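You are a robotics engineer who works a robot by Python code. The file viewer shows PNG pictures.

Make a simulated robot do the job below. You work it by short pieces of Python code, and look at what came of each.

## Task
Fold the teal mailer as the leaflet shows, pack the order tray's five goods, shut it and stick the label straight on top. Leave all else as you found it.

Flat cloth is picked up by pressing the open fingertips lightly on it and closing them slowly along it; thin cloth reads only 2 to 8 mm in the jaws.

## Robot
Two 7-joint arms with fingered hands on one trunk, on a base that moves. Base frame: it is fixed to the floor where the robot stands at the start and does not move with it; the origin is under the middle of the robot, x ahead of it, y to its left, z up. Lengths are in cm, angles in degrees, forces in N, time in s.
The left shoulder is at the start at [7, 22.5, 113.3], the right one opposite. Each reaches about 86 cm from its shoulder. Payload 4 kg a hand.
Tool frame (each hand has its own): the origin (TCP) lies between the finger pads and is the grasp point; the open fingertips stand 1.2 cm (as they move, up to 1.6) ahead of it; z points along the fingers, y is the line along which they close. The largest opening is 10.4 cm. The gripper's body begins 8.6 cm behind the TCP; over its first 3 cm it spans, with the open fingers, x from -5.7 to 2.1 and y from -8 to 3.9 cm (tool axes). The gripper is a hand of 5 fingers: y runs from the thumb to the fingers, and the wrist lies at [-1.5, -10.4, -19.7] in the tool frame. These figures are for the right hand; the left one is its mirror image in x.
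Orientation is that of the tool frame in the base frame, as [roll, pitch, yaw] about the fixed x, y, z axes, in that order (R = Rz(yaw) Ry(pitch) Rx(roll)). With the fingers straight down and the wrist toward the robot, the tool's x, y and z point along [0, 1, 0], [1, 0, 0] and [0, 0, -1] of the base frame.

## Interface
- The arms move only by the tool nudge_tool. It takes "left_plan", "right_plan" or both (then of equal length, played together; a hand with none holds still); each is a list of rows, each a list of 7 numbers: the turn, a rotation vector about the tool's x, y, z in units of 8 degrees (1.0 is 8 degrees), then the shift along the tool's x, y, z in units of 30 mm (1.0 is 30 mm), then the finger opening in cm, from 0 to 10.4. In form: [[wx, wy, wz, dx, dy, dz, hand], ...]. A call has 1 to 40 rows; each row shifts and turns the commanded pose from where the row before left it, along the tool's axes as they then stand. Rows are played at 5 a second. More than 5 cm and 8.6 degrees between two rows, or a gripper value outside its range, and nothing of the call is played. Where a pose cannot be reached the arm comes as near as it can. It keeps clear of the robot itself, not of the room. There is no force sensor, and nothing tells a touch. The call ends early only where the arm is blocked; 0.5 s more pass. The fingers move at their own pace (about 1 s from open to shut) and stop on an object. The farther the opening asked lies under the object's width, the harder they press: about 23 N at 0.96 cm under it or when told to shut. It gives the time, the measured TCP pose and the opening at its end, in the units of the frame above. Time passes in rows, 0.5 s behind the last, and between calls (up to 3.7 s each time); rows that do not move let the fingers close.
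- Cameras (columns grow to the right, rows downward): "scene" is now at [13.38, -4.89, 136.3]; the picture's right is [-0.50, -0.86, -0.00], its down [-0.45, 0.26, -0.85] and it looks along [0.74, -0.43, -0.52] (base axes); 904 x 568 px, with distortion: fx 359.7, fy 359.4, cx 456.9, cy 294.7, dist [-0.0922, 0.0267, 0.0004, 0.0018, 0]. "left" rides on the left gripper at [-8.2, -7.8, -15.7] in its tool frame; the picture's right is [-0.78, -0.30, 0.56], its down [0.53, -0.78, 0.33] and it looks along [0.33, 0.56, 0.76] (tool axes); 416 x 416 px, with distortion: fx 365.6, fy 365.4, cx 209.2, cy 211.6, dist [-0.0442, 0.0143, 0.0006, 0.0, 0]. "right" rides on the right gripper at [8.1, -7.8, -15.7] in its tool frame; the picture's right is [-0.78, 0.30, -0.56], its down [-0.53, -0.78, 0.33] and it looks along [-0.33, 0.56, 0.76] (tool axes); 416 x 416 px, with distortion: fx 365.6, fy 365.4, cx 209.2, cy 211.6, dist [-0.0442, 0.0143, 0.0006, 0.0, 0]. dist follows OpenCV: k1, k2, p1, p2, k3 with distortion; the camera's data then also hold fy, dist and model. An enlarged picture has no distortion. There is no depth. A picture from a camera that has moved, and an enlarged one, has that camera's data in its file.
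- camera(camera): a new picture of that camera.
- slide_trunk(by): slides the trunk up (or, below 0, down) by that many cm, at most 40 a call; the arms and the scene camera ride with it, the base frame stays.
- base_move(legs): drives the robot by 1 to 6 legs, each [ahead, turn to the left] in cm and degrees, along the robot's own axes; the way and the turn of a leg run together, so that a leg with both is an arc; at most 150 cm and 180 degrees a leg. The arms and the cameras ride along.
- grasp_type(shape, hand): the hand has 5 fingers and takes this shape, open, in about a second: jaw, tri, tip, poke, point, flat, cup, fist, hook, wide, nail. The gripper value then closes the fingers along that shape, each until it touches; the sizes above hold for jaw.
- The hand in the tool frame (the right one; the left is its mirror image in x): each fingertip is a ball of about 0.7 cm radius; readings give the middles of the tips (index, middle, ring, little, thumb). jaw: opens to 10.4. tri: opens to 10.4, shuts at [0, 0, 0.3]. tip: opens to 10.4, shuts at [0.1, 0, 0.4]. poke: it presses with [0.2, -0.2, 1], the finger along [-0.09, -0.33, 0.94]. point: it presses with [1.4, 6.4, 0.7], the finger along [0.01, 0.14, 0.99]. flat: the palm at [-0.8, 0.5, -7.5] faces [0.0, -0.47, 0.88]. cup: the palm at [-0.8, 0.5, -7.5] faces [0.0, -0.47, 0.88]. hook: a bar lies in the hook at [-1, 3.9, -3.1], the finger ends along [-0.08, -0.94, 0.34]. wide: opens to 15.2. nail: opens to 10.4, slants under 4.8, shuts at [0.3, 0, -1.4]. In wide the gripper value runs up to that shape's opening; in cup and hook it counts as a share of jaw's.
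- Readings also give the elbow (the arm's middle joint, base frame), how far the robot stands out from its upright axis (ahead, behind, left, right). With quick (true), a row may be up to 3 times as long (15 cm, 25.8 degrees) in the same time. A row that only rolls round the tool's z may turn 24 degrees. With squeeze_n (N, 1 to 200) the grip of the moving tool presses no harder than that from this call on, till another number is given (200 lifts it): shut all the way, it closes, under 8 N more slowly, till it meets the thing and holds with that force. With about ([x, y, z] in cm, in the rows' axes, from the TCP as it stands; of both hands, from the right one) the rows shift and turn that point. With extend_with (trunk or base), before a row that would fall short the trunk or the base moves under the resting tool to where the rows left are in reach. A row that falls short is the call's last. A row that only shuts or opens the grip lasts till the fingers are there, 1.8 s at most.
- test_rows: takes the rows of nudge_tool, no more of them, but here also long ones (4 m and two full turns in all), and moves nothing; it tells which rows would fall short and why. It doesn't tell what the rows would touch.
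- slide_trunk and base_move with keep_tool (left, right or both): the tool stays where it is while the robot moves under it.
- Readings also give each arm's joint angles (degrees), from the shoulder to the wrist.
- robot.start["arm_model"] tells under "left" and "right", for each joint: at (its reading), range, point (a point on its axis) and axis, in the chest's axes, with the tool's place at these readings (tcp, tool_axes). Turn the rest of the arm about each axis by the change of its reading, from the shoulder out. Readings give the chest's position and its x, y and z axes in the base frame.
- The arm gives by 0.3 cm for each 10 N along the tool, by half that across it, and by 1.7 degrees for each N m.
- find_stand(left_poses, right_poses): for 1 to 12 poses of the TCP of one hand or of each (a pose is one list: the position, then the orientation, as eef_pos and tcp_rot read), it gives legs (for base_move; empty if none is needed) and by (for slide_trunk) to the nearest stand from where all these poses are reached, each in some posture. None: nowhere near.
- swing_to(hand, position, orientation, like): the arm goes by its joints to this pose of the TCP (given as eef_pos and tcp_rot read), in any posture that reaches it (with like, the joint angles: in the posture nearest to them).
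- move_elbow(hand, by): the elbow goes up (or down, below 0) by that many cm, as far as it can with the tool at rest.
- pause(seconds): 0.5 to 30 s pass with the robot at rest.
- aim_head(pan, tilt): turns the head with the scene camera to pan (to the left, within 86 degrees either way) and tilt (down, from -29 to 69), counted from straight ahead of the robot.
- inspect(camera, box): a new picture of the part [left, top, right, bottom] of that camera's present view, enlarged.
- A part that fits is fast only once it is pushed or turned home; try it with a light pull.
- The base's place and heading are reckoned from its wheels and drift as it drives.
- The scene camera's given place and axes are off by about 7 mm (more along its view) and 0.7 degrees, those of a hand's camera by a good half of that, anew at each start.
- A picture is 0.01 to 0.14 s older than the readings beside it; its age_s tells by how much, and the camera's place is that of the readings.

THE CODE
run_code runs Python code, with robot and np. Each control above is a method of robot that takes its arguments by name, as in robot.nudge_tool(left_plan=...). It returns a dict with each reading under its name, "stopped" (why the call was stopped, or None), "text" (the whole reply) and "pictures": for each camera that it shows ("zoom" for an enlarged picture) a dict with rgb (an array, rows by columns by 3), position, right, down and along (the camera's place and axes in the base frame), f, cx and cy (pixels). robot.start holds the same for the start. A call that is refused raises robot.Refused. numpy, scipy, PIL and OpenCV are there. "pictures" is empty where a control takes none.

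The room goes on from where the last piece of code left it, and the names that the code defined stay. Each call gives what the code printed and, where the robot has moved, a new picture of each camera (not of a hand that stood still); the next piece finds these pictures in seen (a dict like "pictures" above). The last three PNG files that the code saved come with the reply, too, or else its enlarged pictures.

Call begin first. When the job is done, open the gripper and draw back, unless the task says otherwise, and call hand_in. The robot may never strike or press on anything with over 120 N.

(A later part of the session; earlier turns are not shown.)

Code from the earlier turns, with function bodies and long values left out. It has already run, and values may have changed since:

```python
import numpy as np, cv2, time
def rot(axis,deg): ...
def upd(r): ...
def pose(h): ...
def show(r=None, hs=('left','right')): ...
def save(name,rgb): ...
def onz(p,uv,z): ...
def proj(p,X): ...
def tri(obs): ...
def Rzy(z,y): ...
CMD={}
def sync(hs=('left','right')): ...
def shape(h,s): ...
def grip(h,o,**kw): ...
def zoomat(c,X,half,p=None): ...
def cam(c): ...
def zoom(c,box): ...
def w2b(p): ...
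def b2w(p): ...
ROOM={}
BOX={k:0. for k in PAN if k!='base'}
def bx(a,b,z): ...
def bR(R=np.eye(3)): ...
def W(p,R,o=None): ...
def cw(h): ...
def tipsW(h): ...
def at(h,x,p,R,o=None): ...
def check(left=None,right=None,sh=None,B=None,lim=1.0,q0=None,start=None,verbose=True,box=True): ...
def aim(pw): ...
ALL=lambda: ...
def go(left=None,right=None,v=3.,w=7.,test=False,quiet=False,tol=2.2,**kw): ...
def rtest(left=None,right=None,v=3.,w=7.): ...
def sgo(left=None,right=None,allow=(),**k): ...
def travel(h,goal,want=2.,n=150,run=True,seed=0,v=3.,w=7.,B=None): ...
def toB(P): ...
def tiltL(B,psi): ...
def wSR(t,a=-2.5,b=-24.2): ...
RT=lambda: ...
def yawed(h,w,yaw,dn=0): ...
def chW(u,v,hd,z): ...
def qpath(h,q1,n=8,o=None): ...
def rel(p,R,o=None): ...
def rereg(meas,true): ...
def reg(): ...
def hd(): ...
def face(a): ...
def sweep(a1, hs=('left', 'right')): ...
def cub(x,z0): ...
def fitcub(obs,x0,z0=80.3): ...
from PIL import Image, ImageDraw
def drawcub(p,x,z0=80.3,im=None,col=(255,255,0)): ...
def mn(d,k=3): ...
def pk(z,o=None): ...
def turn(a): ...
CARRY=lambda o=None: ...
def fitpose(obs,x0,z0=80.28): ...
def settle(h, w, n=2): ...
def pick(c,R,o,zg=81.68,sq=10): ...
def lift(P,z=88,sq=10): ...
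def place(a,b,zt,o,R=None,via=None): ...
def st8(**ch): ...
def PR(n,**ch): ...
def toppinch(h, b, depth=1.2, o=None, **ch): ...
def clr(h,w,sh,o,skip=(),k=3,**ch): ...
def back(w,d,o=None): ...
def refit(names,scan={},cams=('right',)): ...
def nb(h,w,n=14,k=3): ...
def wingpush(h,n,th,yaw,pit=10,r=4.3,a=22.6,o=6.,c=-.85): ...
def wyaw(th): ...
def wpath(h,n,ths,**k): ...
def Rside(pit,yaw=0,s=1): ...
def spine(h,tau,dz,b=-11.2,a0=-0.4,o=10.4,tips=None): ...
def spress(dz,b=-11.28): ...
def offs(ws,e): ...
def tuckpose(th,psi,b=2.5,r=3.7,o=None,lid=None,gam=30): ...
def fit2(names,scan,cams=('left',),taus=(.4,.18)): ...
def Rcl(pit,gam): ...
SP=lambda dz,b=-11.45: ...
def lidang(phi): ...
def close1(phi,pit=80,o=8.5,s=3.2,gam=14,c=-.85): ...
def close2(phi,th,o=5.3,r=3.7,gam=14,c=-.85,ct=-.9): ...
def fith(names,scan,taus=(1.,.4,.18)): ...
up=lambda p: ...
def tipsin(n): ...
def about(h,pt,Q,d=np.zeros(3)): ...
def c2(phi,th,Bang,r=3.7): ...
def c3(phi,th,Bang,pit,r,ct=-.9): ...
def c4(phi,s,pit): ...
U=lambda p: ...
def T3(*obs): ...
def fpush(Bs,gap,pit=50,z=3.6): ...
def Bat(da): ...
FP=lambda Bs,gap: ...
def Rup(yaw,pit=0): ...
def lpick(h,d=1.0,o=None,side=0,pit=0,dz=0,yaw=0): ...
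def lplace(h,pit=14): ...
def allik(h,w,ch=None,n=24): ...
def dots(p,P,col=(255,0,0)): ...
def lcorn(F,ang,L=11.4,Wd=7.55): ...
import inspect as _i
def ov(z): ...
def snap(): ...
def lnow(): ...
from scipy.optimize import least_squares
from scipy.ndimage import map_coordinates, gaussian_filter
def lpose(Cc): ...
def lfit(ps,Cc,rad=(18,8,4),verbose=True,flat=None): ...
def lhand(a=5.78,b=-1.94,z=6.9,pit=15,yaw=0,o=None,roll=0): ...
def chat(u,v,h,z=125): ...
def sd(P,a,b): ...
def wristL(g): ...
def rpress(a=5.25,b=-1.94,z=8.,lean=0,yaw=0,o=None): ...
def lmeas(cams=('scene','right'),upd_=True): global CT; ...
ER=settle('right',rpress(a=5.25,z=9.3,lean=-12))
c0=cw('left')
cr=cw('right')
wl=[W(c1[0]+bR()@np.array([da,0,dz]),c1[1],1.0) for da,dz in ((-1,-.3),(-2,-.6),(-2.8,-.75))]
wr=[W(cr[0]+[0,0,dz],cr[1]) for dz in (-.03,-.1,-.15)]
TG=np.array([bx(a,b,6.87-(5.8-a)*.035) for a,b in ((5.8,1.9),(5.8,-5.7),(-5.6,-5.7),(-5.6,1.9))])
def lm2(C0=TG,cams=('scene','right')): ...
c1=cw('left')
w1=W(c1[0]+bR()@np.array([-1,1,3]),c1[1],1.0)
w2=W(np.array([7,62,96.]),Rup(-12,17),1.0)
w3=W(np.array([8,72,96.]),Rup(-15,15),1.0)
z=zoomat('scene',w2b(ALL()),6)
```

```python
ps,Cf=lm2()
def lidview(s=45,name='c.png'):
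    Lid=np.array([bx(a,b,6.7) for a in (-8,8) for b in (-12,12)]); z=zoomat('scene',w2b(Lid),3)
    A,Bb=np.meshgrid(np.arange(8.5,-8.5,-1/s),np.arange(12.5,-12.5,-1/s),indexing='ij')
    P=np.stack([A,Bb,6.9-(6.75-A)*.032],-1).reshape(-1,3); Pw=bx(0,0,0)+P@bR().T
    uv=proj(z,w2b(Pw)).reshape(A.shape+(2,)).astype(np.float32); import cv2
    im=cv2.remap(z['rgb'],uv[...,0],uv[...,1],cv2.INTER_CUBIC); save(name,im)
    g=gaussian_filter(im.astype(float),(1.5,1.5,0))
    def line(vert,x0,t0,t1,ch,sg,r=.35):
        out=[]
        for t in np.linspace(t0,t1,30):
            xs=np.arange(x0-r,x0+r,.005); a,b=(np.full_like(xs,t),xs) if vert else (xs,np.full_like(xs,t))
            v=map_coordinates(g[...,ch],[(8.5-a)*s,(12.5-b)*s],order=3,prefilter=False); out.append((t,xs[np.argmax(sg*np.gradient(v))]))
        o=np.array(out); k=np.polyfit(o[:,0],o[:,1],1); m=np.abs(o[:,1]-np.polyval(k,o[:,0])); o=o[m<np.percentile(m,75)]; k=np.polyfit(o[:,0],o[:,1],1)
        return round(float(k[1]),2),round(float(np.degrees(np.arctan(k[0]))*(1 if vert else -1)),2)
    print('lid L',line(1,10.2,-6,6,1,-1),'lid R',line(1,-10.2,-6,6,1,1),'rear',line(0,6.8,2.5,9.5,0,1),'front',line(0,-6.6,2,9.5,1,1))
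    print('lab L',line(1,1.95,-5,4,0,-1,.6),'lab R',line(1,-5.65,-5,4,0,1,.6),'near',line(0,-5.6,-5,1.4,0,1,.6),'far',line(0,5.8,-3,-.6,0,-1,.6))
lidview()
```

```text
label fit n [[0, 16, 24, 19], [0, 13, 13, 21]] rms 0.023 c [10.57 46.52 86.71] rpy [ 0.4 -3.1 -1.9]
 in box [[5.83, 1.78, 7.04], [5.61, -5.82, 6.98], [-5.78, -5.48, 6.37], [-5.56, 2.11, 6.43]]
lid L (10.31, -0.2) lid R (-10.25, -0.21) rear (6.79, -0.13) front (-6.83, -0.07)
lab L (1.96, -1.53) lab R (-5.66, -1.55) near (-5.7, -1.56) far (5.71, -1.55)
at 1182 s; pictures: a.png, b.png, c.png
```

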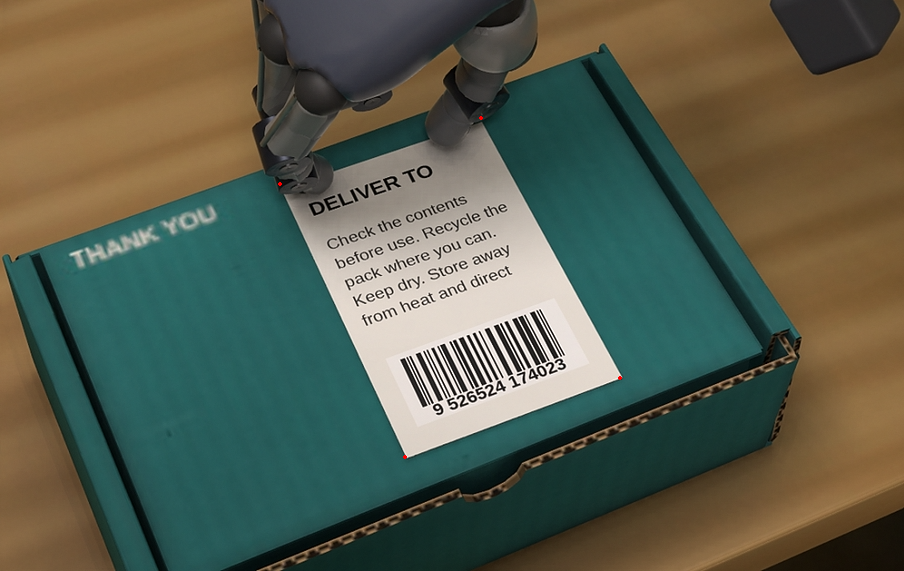

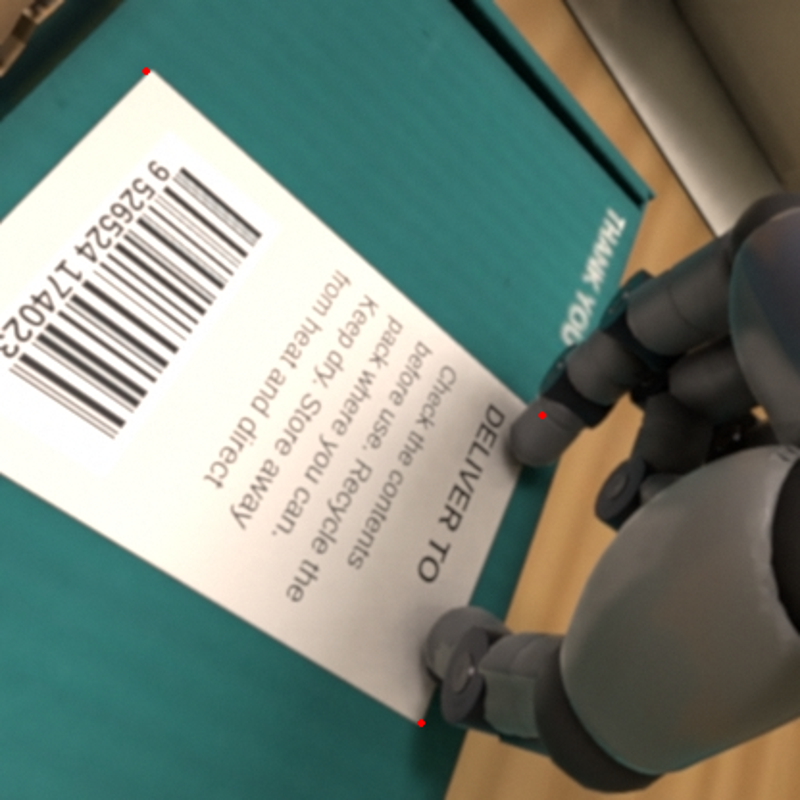

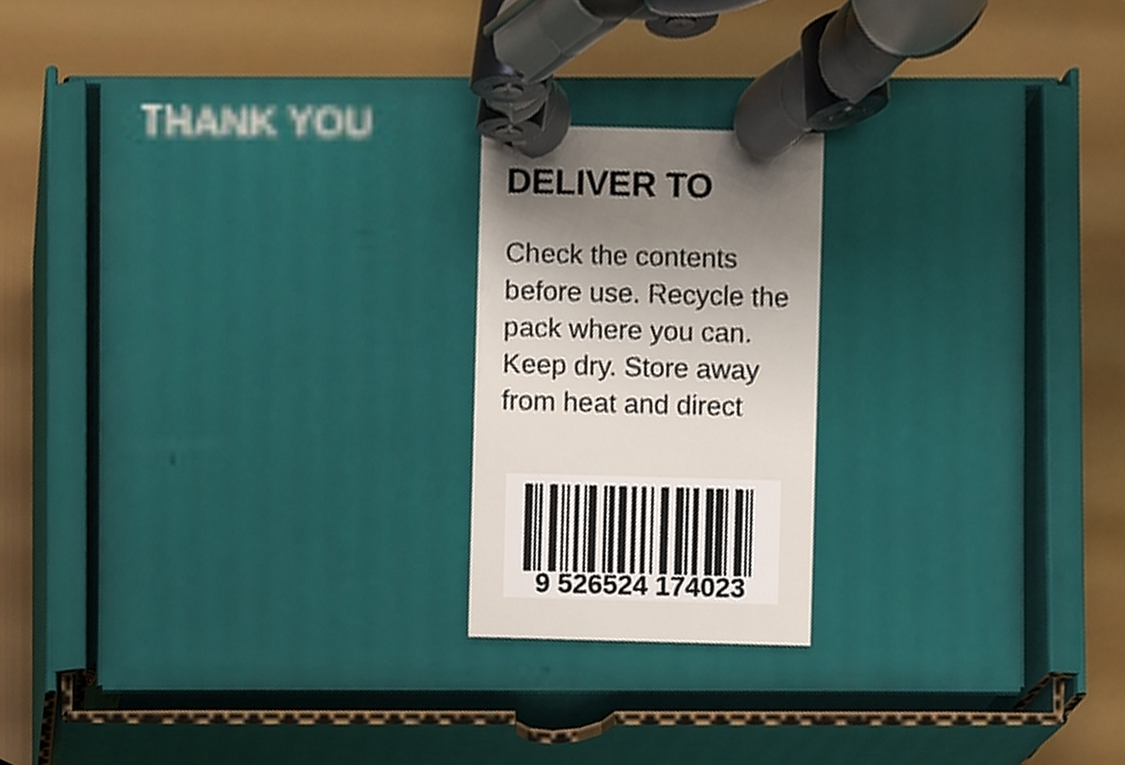

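```python
pt=tipsW('right')[[0,4]].mean(0)
go(right=about('right',pt,rot([0,0,1],1.6)),w=.6); 
print([toB(t).round(2) for t in tipsW('right')[[0,4]]]); show(hs=('right',))
lidview()
```

```text
right at [ 91.56 -39.    88.43] err [0.01 0.15 0.46] rot [-0.01 -0.41  0.09] op 3.48
[array([5.25, 0.92, 7.96]), array([ 5.27, -4.11,  8.12])]
t 1182.7 stopped: None base [34.16, -28.0, -7.9] chest [34.26, -28.21, 125.15]
  right [91.56, -39.0, 88.43] [-179.9, 12.4, -167.4] open 3.48 tip q [67.6, 22.9, -82.4, 66.3, 106.1, -58.9, -83.4] elb [65.43, -66.27, 113.4]
lid L (10.33, -0.21) lid R (-10.23, -0.18) rear (6.81, -0.1) front (-6.82, -0.07)
lab L (1.98, -1.52) lab R (-5.63, -1.51) near (-5.68, -1.54) far (5.72, -1.59)
at 1183 s; pictures: scene, right, c.png
```

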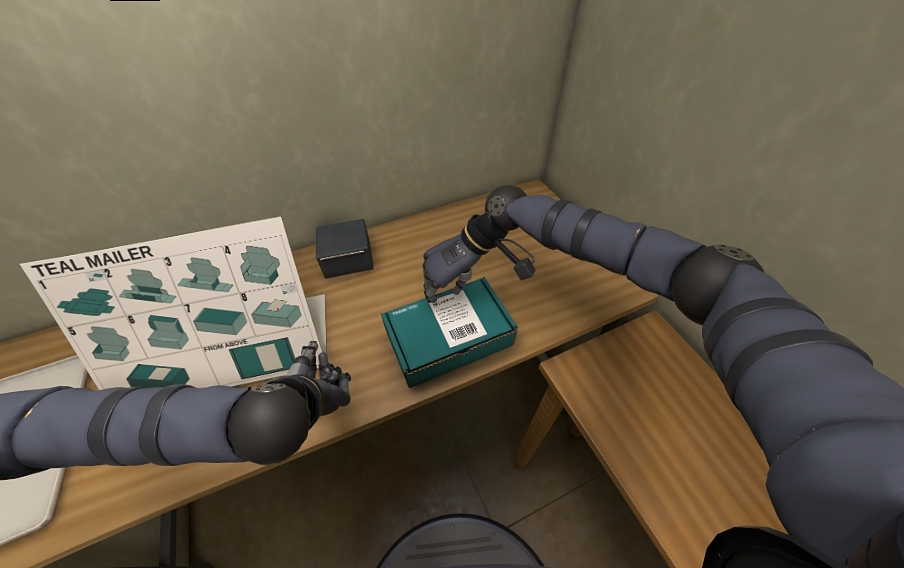

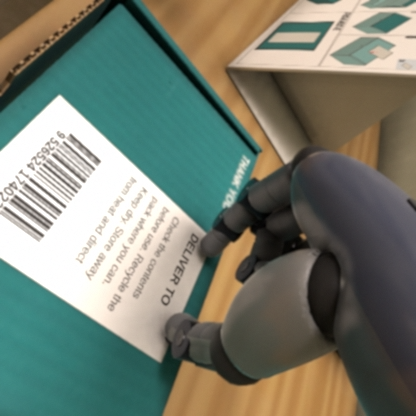

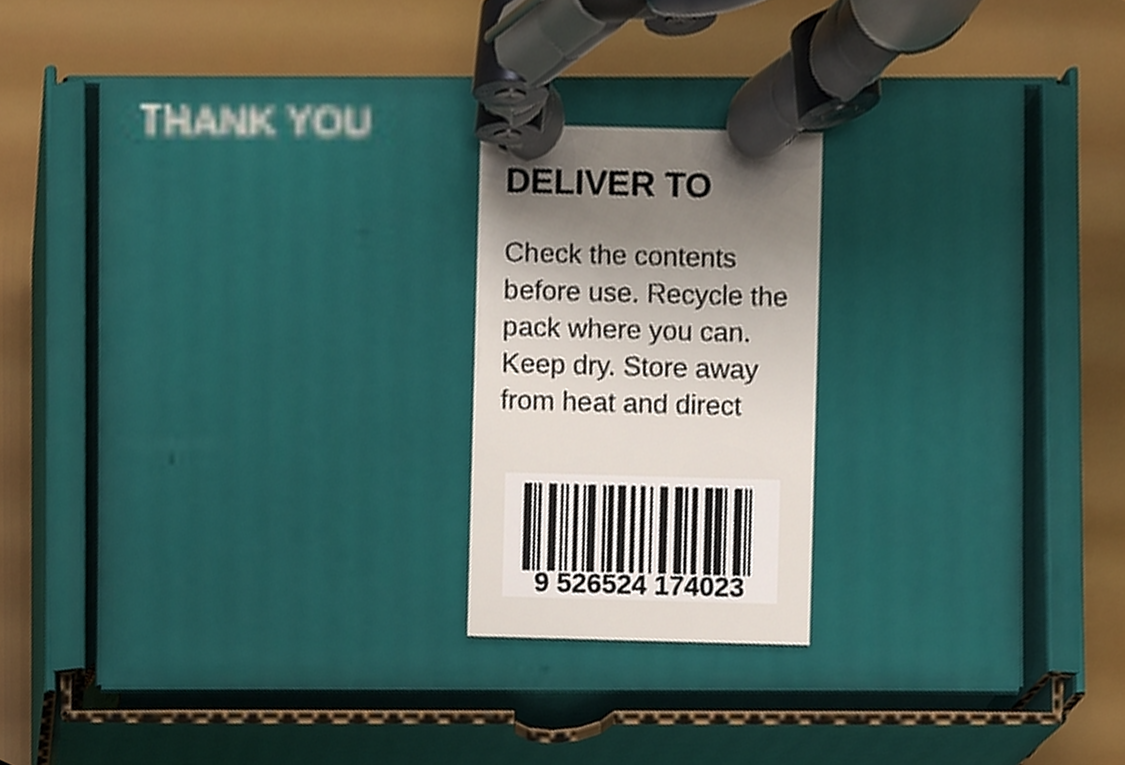

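```python
def lz(a): return 6.9-(6.75-a)*.035
def pw(a,dz,b=-1.87): 
    g=rpress(a=a,b=b,z=lz(a)+1.1+dz,lean=-12); return (g[0]+ER,g[1],None)
c=cw('right'); go(right=W(c[0]+[0,0,1.5],c[1]),v=.8,quiet=True)
for a in (2.5,0.):
    sgo(right=[pw(a,1.)],v=1.2,quiet=True,verbose=False); go(right=pw(a,-.3),v=.4,quiet=True); upd(robot.pause(seconds=1.))
    print(a,[toB(t).round(2) for t in tipsW('right')[[0,4]]],(pose('right')[0]-CMD['right'][0]+ER).round(2))
    if a!=0: go(right=pw(a,1.),v=.8,quiet=True)
z=zoomat('scene',w2b(ALL()),6); save('a.png',z['rgb'])
```

```text
2.5 [array([2.64, 0.81, 7.77]), array([ 2.61, -4.27,  7.97])] [0.01 0.09 0.45]
0.0 [array([0.18, 0.77, 7.81]), array([ 0.21, -4.27,  7.88])] [0.05 0.12 0.45]
at 1191 s; pictures: scene, right, a.png
```

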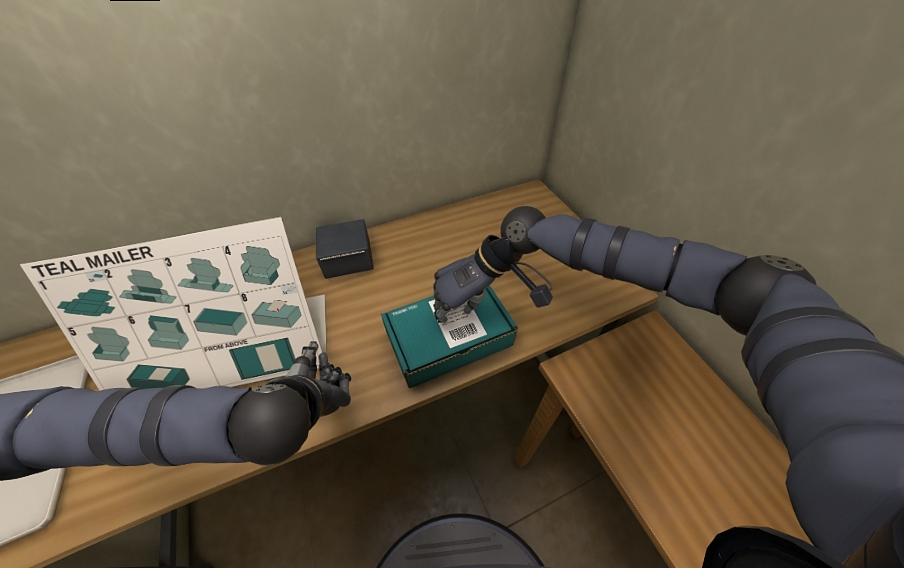

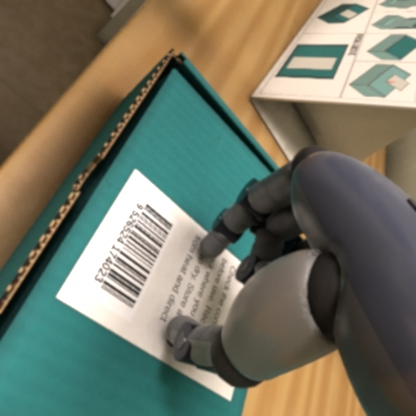

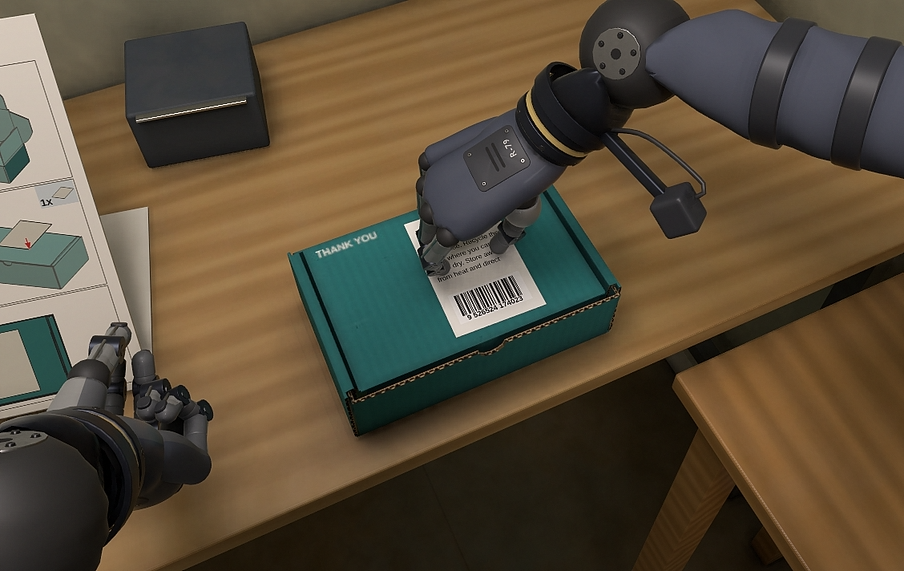

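```python
go(right=pw(0,1.),v=.8,quiet=True)
for a in (-2.5,-4.6):
    sgo(right=[pw(a,1.)],v=1.2,quiet=True,verbose=False); go(right=pw(a,-.15),v=.4,quiet=True); upd(robot.pause(seconds=1.))
    print(a,[toB(t).round(2) for t in tipsW('right')[[0,4]]],(pose('right')[0]-CMD['right'][0]+ER).round(2))
    go(right=pw(a,1.2),v=.8,quiet=True)
g=rpress(a=6,b=-14,z=19,lean=-12)
sgo(right=[pw(-4,5),g],v=2.)
lidview(); z=zoomat('scene',w2b(ALL()),3); save('a.png',z['rgb'])
```

```text
-2.5 [array([-2.36,  1.  ,  7.71]), array([-2.31, -4.21,  7.81])] [0.01 0.18 0.32]
-4.6 [array([-4.35,  0.84,  7.65]), array([-4.38, -4.3 ,  7.78])] [0.07 0.1  0.36]
 chk right n 11 ikerr 0.0 margin 41 {}
  right at [ 94.67 -50.88  99.25] err [0.02 0.07 0.02] rot [ 0.31 -0.04 -0.03] op 3.58
lid L (10.33, -0.19) lid R (-10.22, -0.21) rear (6.8, -0.1) front (-6.83, -0.05)
lab L (1.98, -1.65) lab R (-5.64, -1.67) near (-5.71, -1.57) far (5.73, -1.57)
at 1202 s; pictures: scene, right, c.png, a.png
```

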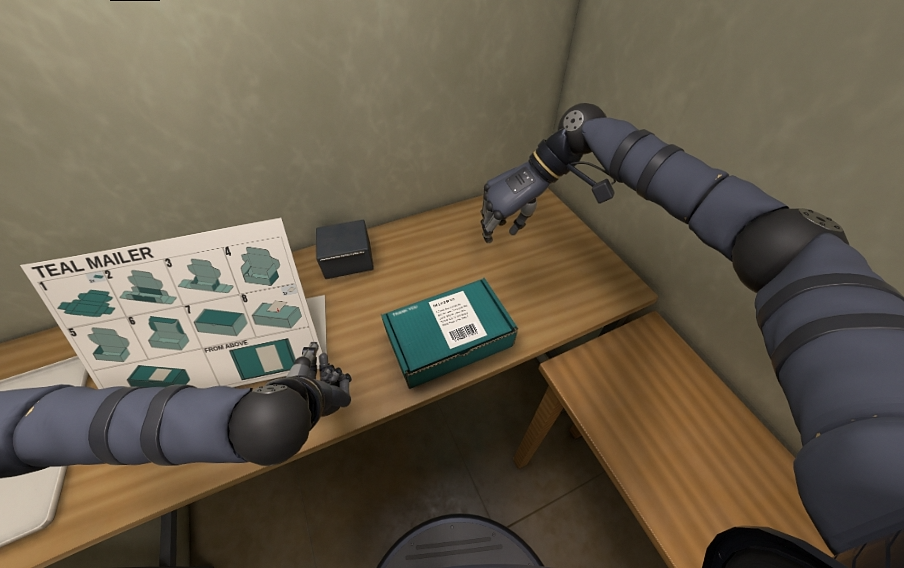

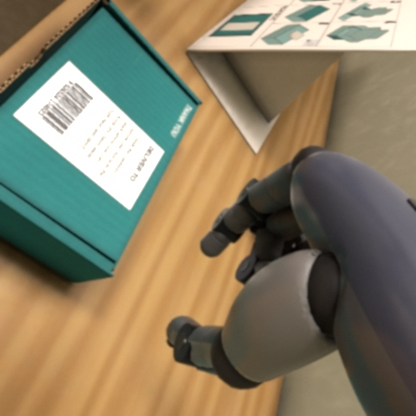

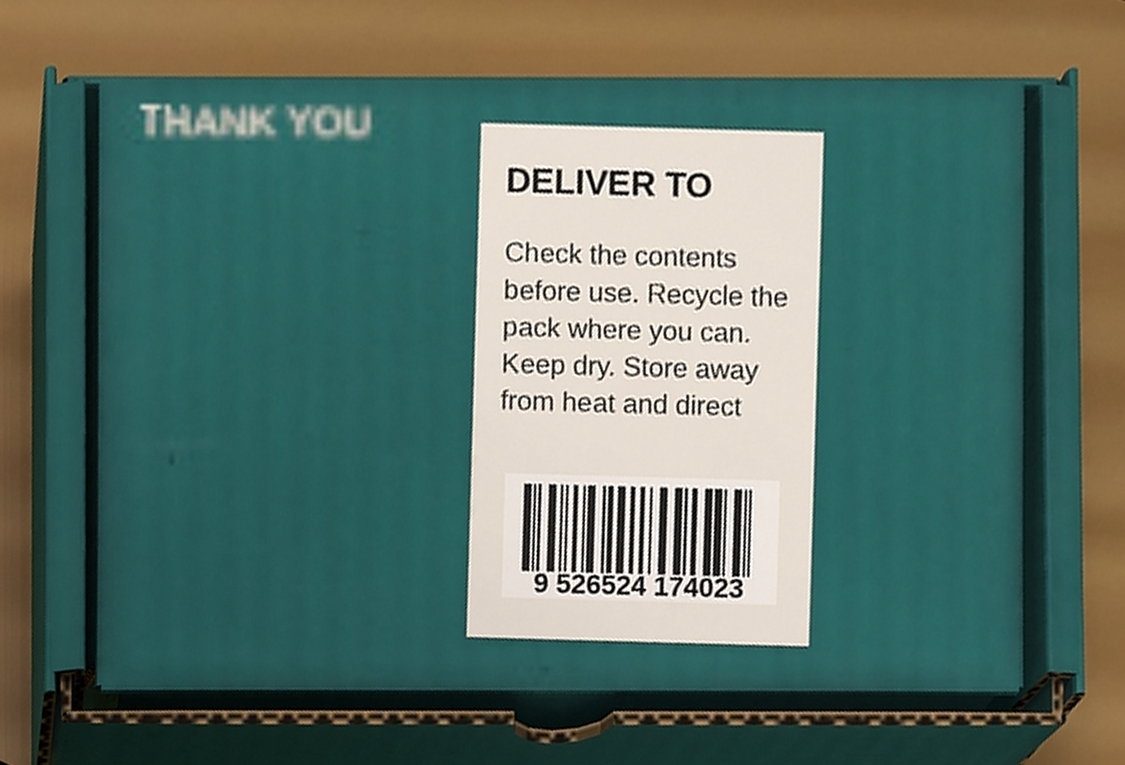

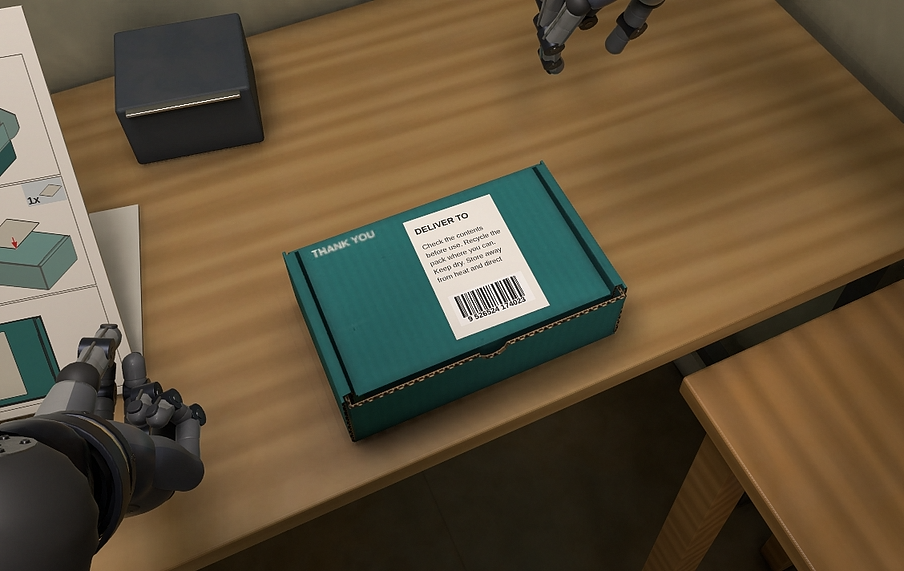

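```python
sgo(right=[pw(-4,5),pw(-4.4,1.)],v=2.,verbose=False,quiet=True)
go(right=pw(-4.4,0.0),v=.4,quiet=True); print([toB(t).round(2) for t in tipsW('right')[[0,4]]],(pose('right')[0]-CMD['right'][0]+ER).round(2))
go(right=pw(-4.4,0.0,b=-2.5),v=.15,quiet=True); print([toB(t).round(2) for t in tipsW('right')[[0,4]]],(pose('right')[0]-CMD['right'][0]+ER).round(2))
go(right=pw(-4.4,1.2,b=-2.5),v=.8,quiet=True)
g=rpress(a=6,b=-14,z=19,lean=-12)
sgo(right=[pw(-4,5),g],v=2.,verbose=False,quiet=True)
lidview()
```

```text
[array([-4.36,  0.91,  7.6 ]), array([-4.39, -4.23,  7.72])] [-0.15  0.12  0.15]
[array([-4.19,  0.38,  7.66]), array([-4.22, -4.76,  7.77])] [0.   0.26 0.2 ]
lid L (10.34, -0.19) lid R (-10.22, -0.19) rear (6.8, -0.12) front (-6.83, -0.05)
lab L (1.99, -1.63) lab R (-5.63, -1.67) near (-5.7, -1.57) far (5.74, -1.58)
at 1210 s; pictures: scene, c.png
```

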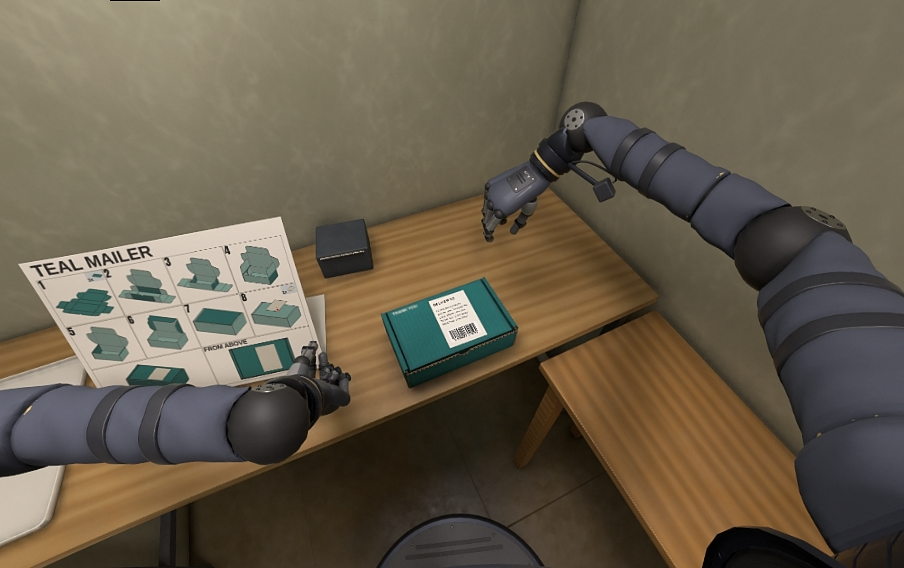

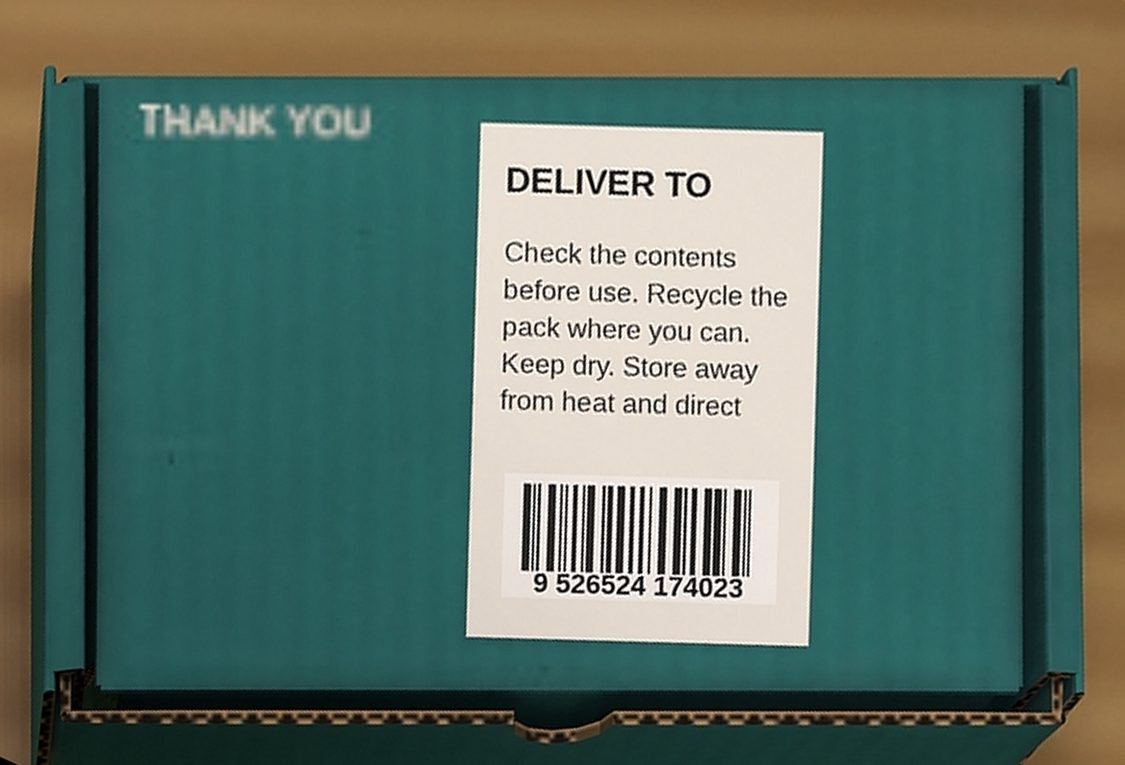

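```python
BTRUE=dict(BOX); print(ROOM); print(sweep(0))
turn(0)
aim(np.array([[20,70,88.]])) if False else None
show()
p=cam('scene'); save('a.png',p['rgb'])
```

```text
{'printer': (array([36.05, 57.08,  0.  ]), -9.2), 'leaflet': (array([14.59, 73.33,  0.  ]), -10.0)}
{('left', 'table'): 12.5, ('left', 'side'): 40.5, ('left', 'backwall'): 41.8, ('left', 'rightwall'): 69.4, ('left', 'leftwall'): 23.6, ('left', 'printer'): 30.5, ('left', 'leaflet'): 12.0, ('left', 'box'): 11.8, ('right', 'table'): 18.1, ('right', 'side'): 28.4, ('right', 'backwall'): 20.9, ('right', 'rightwall'): 15.8, ('right', 'leftwall'): 86.8, ('right', 'printer'): 16.2, ('right', 'leaflet'): 12.9, ('right', 'box'): 11.1}
{}
robot [-38.21  68.35 125.17] heading 0.5282001029850143 None 
t 1211.8 stopped: None base [34.61, -28.01, 11.6] chest [34.42, -28.22, 125.17]
  left [72.17, -1.57, 96.01] [-105.0, 0.0, -74.3] open 0.99 tri q [59.3, 50.3, -95.8, 141.9, 17.0, -92.9, -82.8] elb [50.75, 22.81, 113.48]
  right [98.81, -29.62, 99.2] [179.9, 12.1, -149.7] open 3.57 tip q [77.1, 32.1, -77.1, 61.7, 113.6, -74.4, -89.3] elb [76.6, -58.09, 119.18]
at 1212 s; pictures: scene, right, left, a.png
```

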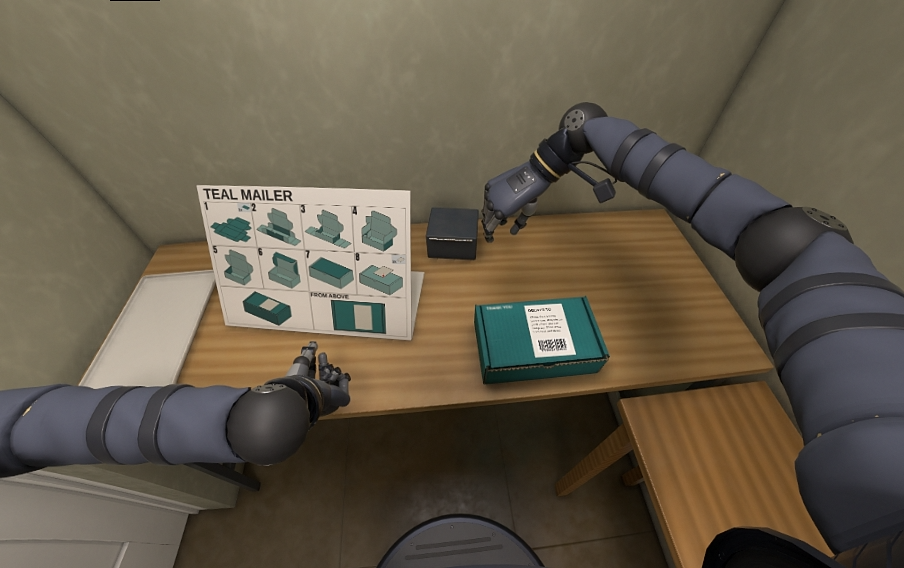

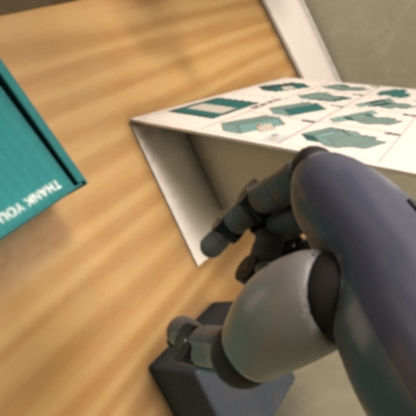

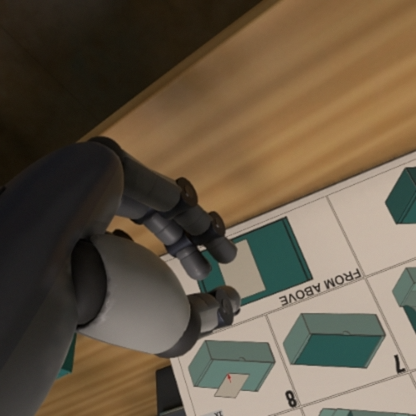

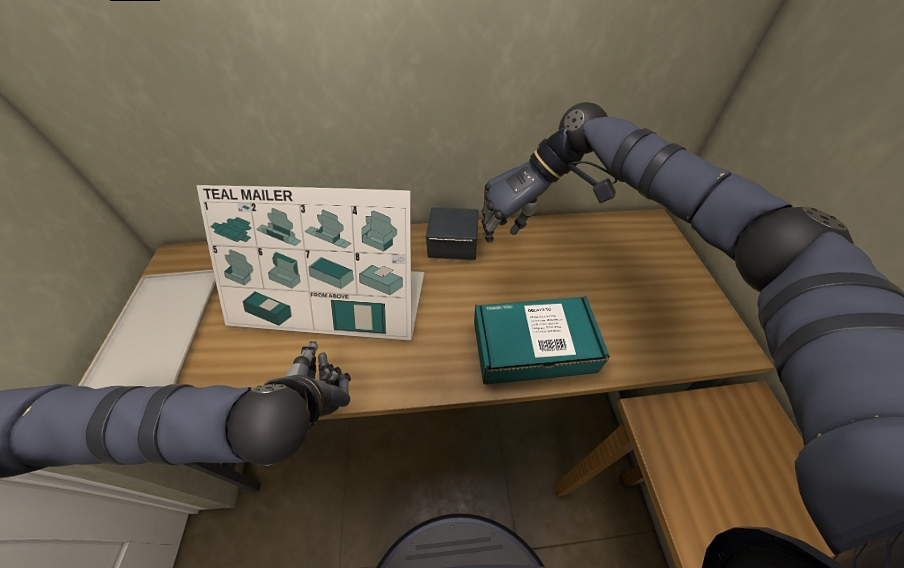

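```python
z=reg()
zs=zoom('scene',[180,170,450,350]); save('a.png',zs['rgb']); zr=zoom('right',[110,50,416,300]); save('b.png',np.array(Image.fromarray(zr['rgb']).resize((832,int(832*zr['rgb'].shape[0]/zr['rgb'].shape[1])))))
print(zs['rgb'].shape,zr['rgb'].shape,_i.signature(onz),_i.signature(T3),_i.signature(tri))
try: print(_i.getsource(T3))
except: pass
p0=robot.start['pictures']['scene']; save('c.png',p0['rgb'])
```

```text
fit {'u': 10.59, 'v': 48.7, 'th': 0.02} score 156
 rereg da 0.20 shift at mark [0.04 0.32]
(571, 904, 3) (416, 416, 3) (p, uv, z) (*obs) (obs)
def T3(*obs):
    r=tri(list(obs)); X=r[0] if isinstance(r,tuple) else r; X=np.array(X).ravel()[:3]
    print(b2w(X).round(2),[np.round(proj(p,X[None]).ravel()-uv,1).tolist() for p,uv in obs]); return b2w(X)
at 1212 s; pictures: a.png, b.png, c.png
```

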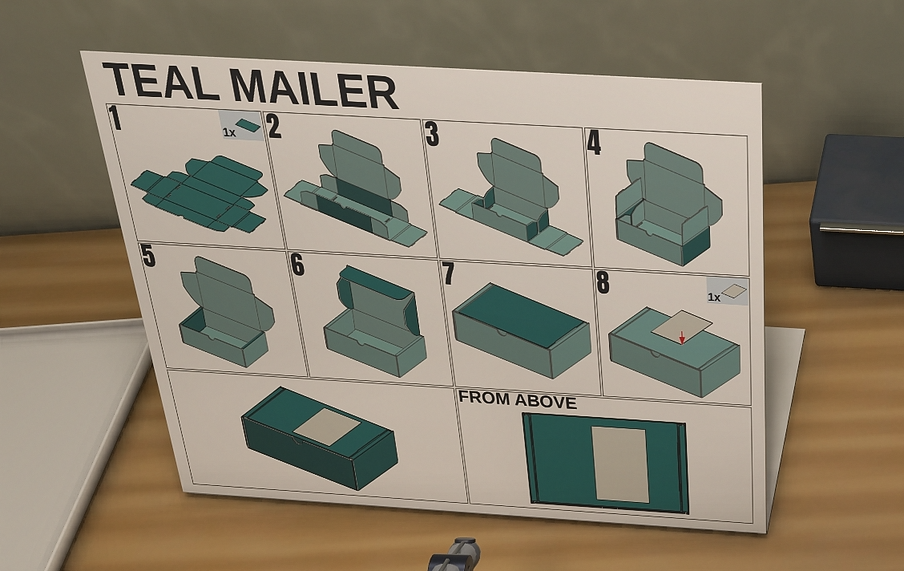

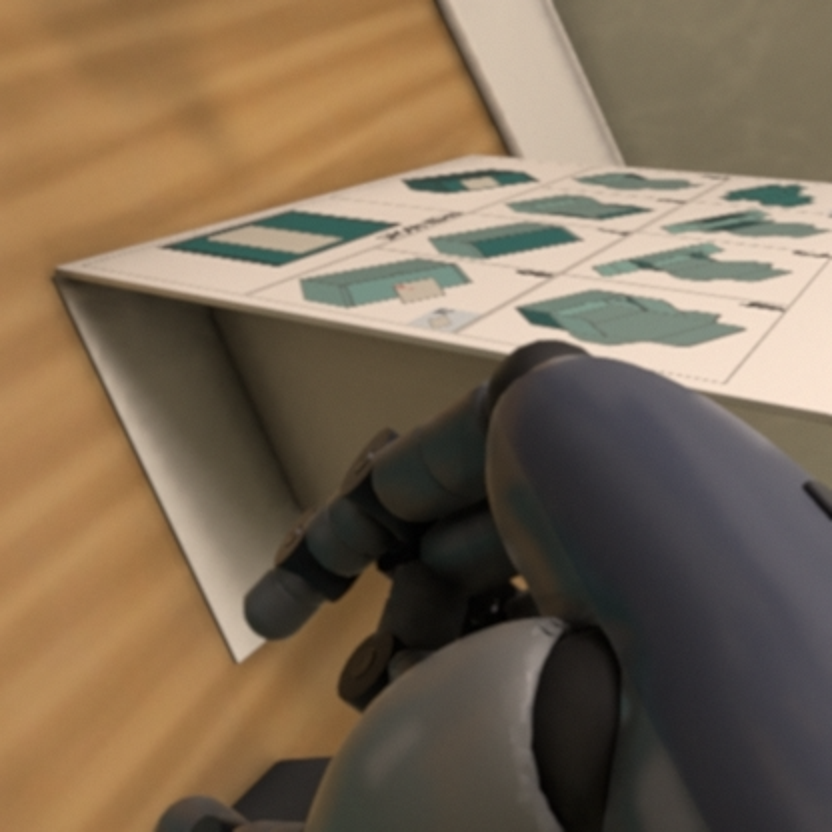

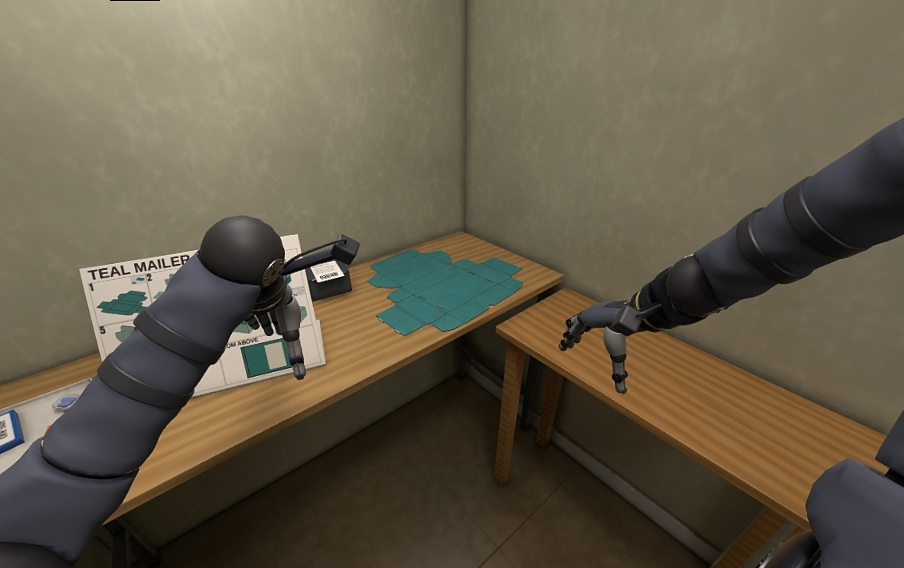

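```python
def ozw(p,uv,z): return b2w(np.array(onz(p,np.array([uv],float),z)).ravel()[:3])
BR=ozw(zs,(767,533),80.2); BL=ozw(zs,(183,492),80.2); RR=ozw(zs,(806,329),80.2); print(BR,BL,RR,np.linalg.norm(BL-BR),np.linalg.norm(RR-BR))
ey=(BL-BR)/np.linalg.norm(BL-BR); ex=np.cross(ey,[0,0,1]); ang=np.degrees(np.arctan2(ex[1],ex[0])); print(ang)
def fz(x): 
    T=BR+ex*x[0]+[0,0,x[1]]; return (proj(zs,w2b(np.array([T,T+BL-BR])))-[[762,84],[80,51]]).ravel()
o=least_squares(fz,[12,26.]); print(o.x,o.fun,'lean',np.degrees(np.arctan2(*o.x)))
TOP=o.x
E=np.array([BR+(ex*TOP[0]+[0,0,TOP[1]])*t for t in np.linspace(0,1,12)]+[RR]); save('b.png',np.array(Image.fromarray(dots(zr,E)).resize((832,832))))
```

```text
[14.65 73.25 80.2 ] [ 22.19 114.71  80.2 ] [33.38 69.76 80.2 ] 42.141320809476014 19.051602416061897
-10.30076605725498
[15.02 26.04] [ 0.82 -0.23 -0.21  0.28] lean 29.973868741186905
at 1212 s; pictures: b.png
```

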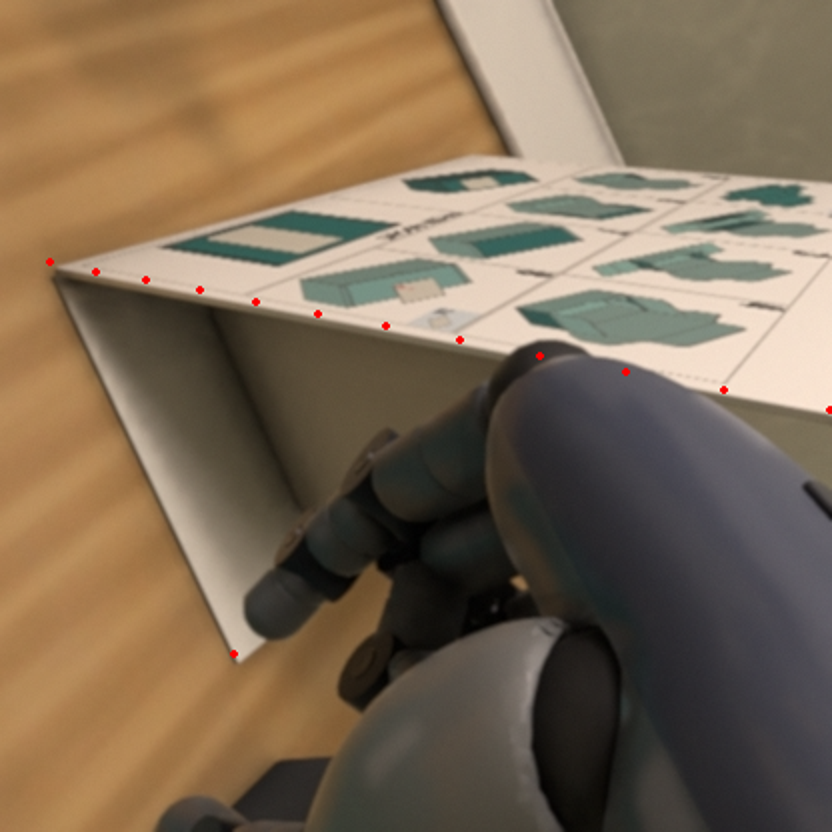

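```python
ROOM['leaflet']=(np.array([BR[0],BR[1],0.]),ang)
def spinch(O,an,d=1.8,s=12.,pit=22,o=None,dn=0):
    Q=rot([0,0,1],an); ex_,ey_=Q[:,0],Q[:,1]; es=ex_*.5+np.array([0,0,.866]); n=-ex_*.866+np.array([0,0,.5]); pr=np.radians(pit)
    return at('right',(0,0,.35),np.array([O[0],O[1],80.2])+es*s+ey_*d+n*(dn-.1),Rzy(ey_*np.cos(pr)-es*np.sin(pr),-n),o)
O0=BR.copy(); O1=np.array([10.4,76.6,80.2])
for O,an in ((O0,ang),(O1,-17.6)):
    for d in (-4,1.8):
        g=spinch(O,an,d=d); print(d,clr('right',g,'tri',3.,skip=('leaflet',),k=4),nb('right',g,k=3))
shape('right','tri'); grip('right',3.2)
wp=travel('right',spinch(O0,ang,d=-4,o=3.2),run=False); check(right=wp); print(rtest(right=wp))
```

```text
-4 [(1.2, 'oL', 'little0'), (1.5, 'B', 'little0'), (1.5, 'sL', 'little0'), (1.6, 'eBL', 'little0')] [(95, [17, -11, 5, 89, 34, -73, 47]), (97, [24, 20, -31, 89, 54, -49, 74]), (123, [89, 28, -134, 89, -53, -13, -107])]
1.8 [(3.6, 'oL', 'palm'), (3.7, 'sL', 'palm'), (3.9, 'B', 'palm'), (4.0, 'eBL', 'palm')] [(95, [22, 1, -19, 84, 40, -58, 66]), (96, [26, 9, -30, 84, 45, -51, 75]), (123, [89, 18, -135, 84, -41, -15, -113])]
-4 [(1.0, 'oL', 'palm'), (1.0, 'sL', 'palm'), (1.3, 'iL', 'palm'), (1.8, 'eBL', 'palm')] [(93, [7, 2, -17, 103, 31, -59, 74]), (94, [13, 16, -31, 103, 33, -51, 91]), (124, [91, 24, -139, 103, -23, -32, -130])]
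1.8 [(5.5, 'oL', 'palm'), (5.5, 'sL', 'palm'), (6.0, 'eBL', 'palm'), (6.1, 'B', 'palm')] [(93, [11, -4, -21, 96, 24, -57, 76]), (95, [8, -19, -7, 96, 19, -63, 60]), (126, [93, 10, -143, 96, -20, -33, -120])]
right tri open 9.63 tips [[0.79, 5.9, 0.3], [-0.84, 5.5, 0.43], [-2.51, -0.62, -5.49], [-3.58, -0.79, -6.27], [0.04, -5.92, 0.22]]
right open 3.2 tips [[0.93, 2.34, 0.38], [-0.89, 2.31, 0.39], [-2.51, -0.62, -5.49], [-3.58, -0.79, -6.27], [-0.04, -2.3, 0.32]]
 travel right cost 0.4 lack 0.0 goal clr [1.2 6.9 2.1 9.  9. ]
 chk right n 22 ikerr 0.0 margin 19 {}
True
at 1214 s; pictures: scene, right
```

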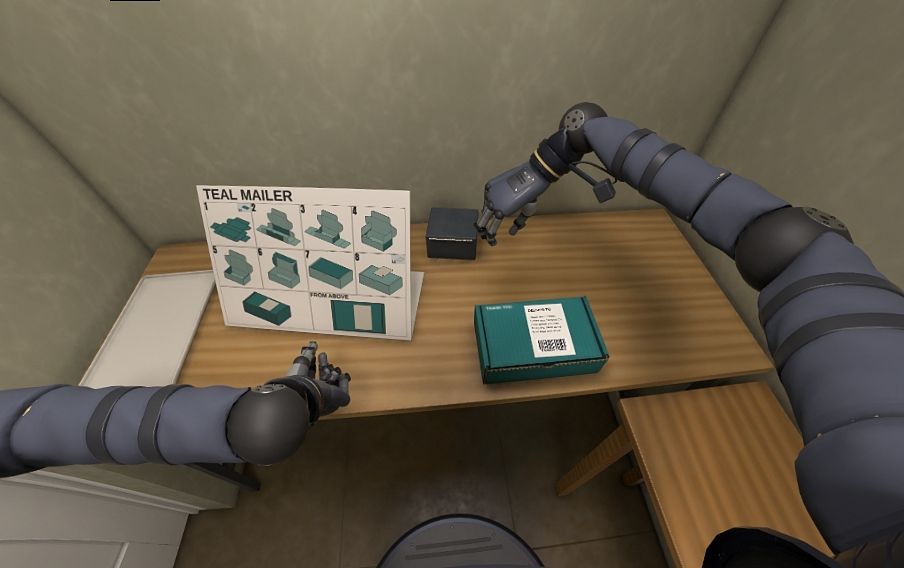

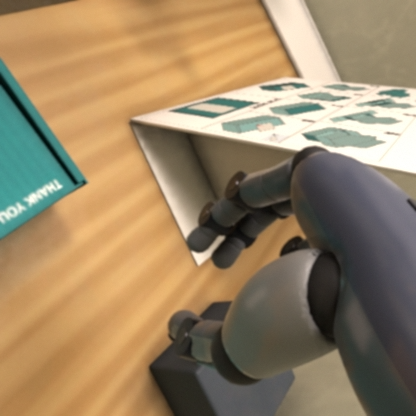

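```python
for O,an in ((O0,ang),(O1,-17.6)):
    g=spinch(O,an,s=13,pit=35)
    for w_ in (back(g,5),g): print(clr('right',w_,'tri',3.2,skip=('leaflet',),k=2),nb('right',w_,n=24,k=5))
g0=spinch(O0,ang,s=13,pit=35,o=3.2)
wp=travel('right',back(g0,5),run=False); check(right=wp); print(rtest(right=wp+[g0,spinch(O1,-17.6,s=13,pit=35)]))
```

```text
[(6.9, 'oL', 'little0'), (7.1, 'sL', 'little0')] [(97, [29, -3, -9, 85, 33, -79, 57]), (99, [29, -18, 8, 85, 19, -86, 43]), (100, [34, 13, -30, 85, 48, -68, 71]), (108, [52, 29, -64, 85, 65, -47, 87]), (129, [99, 20, -139, 85, 160, -1, 44])]
[(6.3, 'oL', 'little0'), (6.5, 'sL', 'little0')] [(97, [27, -8, -10, 82, 28, -75, 56]), (98, [26, -18, 1, 82, 19, -79, 46]), (98, [32, 7, -30, 82, 42, -65, 71]), (107, [53, 24, -68, 82, 60, -43, 92]), (128, [98, 11, -143, 82, -55, -4, -95])]
[(6.0, 'oL', 'little0'), (6.0, 'sL', 'little0')] [(95, [18, -9, -10, 100, 20, -81, 65]), (96, [17, -19, -2, 100, 14, -84, 55]), (96, [25, 11, -30, 100, 33, -71, 85]), (100, [34, 22, -45, 100, 40, -62, 98]), (131, [104, 17, -143, 100, 1, -17, -146])]
[(6.6, 'oL', 'palm'), (6.6, 'sL', 'palm')] [(95, [18, -7, -19, 94, 20, -73, 72]), (96, [15, -19, -8, 94, 12, -76, 59]), (96, [23, 3, -30, 94, 26, -68, 83]), (99, [33, 15, -47, 94, 34, -60, 99]), (130, [100, 8, -143, 94, 1, -20, -141])]
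 travel right cost 0.3 lack 0.0 goal clr [6.9 9.  0.2 9.  9. ]
 chk right n 22 ikerr 0.0 margin 28 {'leaflet': (1.2, 'indextip', 20)}
True
at 1214 s; pictures: scene
```

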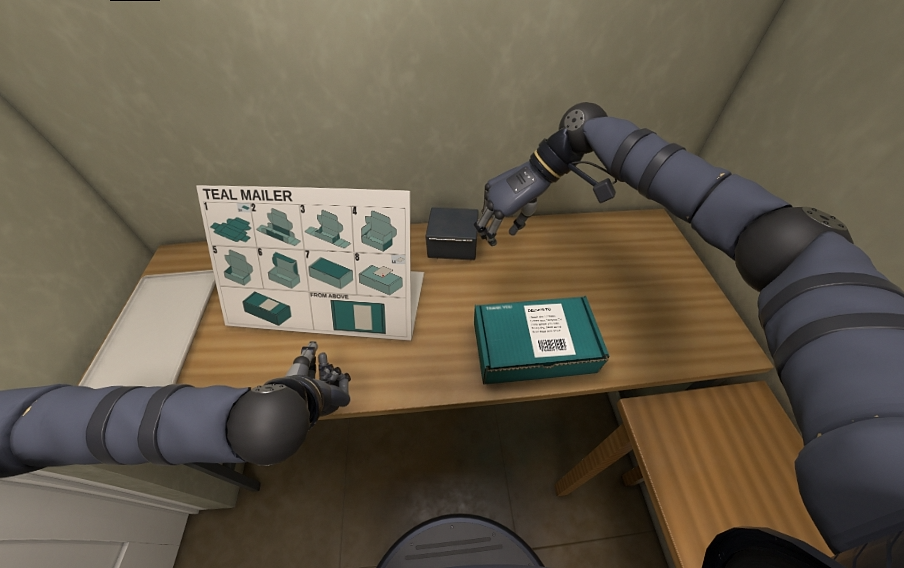

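```python
upd(robot.move_elbow(hand='right',by=-4)); sync(hs=('right',))
travel('right',back(g0,7),v=2.,w=5.); show()
pr=cam('right'); save('b.png',np.array(Image.fromarray(dots(pr,np.r_[E,[b2w(g0[0])]])).resize((832,832))))
```

```text
travel right cost 0.3 lack 0.0 goal clr [7.3 9.  1.9 9.  9. ]
  right at [ 93.98 -16.96  94.78] err [-0.03  0.06 -0.28] rot [-0.19  0.05 -0.2 ] op 3.2
t 1222.0 stopped: None base [34.61, -28.01, 11.6] chest [34.25, -28.2, 125.05]
  left [72.16, -1.6, 95.96] [-105.0, 0.1, -74.2] open 0.99 tri q [59.5, 50.3, -95.7, 142.0, 17.3, -93.0, -82.9] elb [50.75, 22.92, 113.5]
  right [93.98, -16.96, 94.78] [-134.9, -45.0, 55.3] open 3.2 tri q [55.3, 32.4, -66.3, 86.0, 68.8, -46.0, 87.3] elb [72.76, -59.78, 109.15]
at 1222 s; pictures: scene, right, b.png
```

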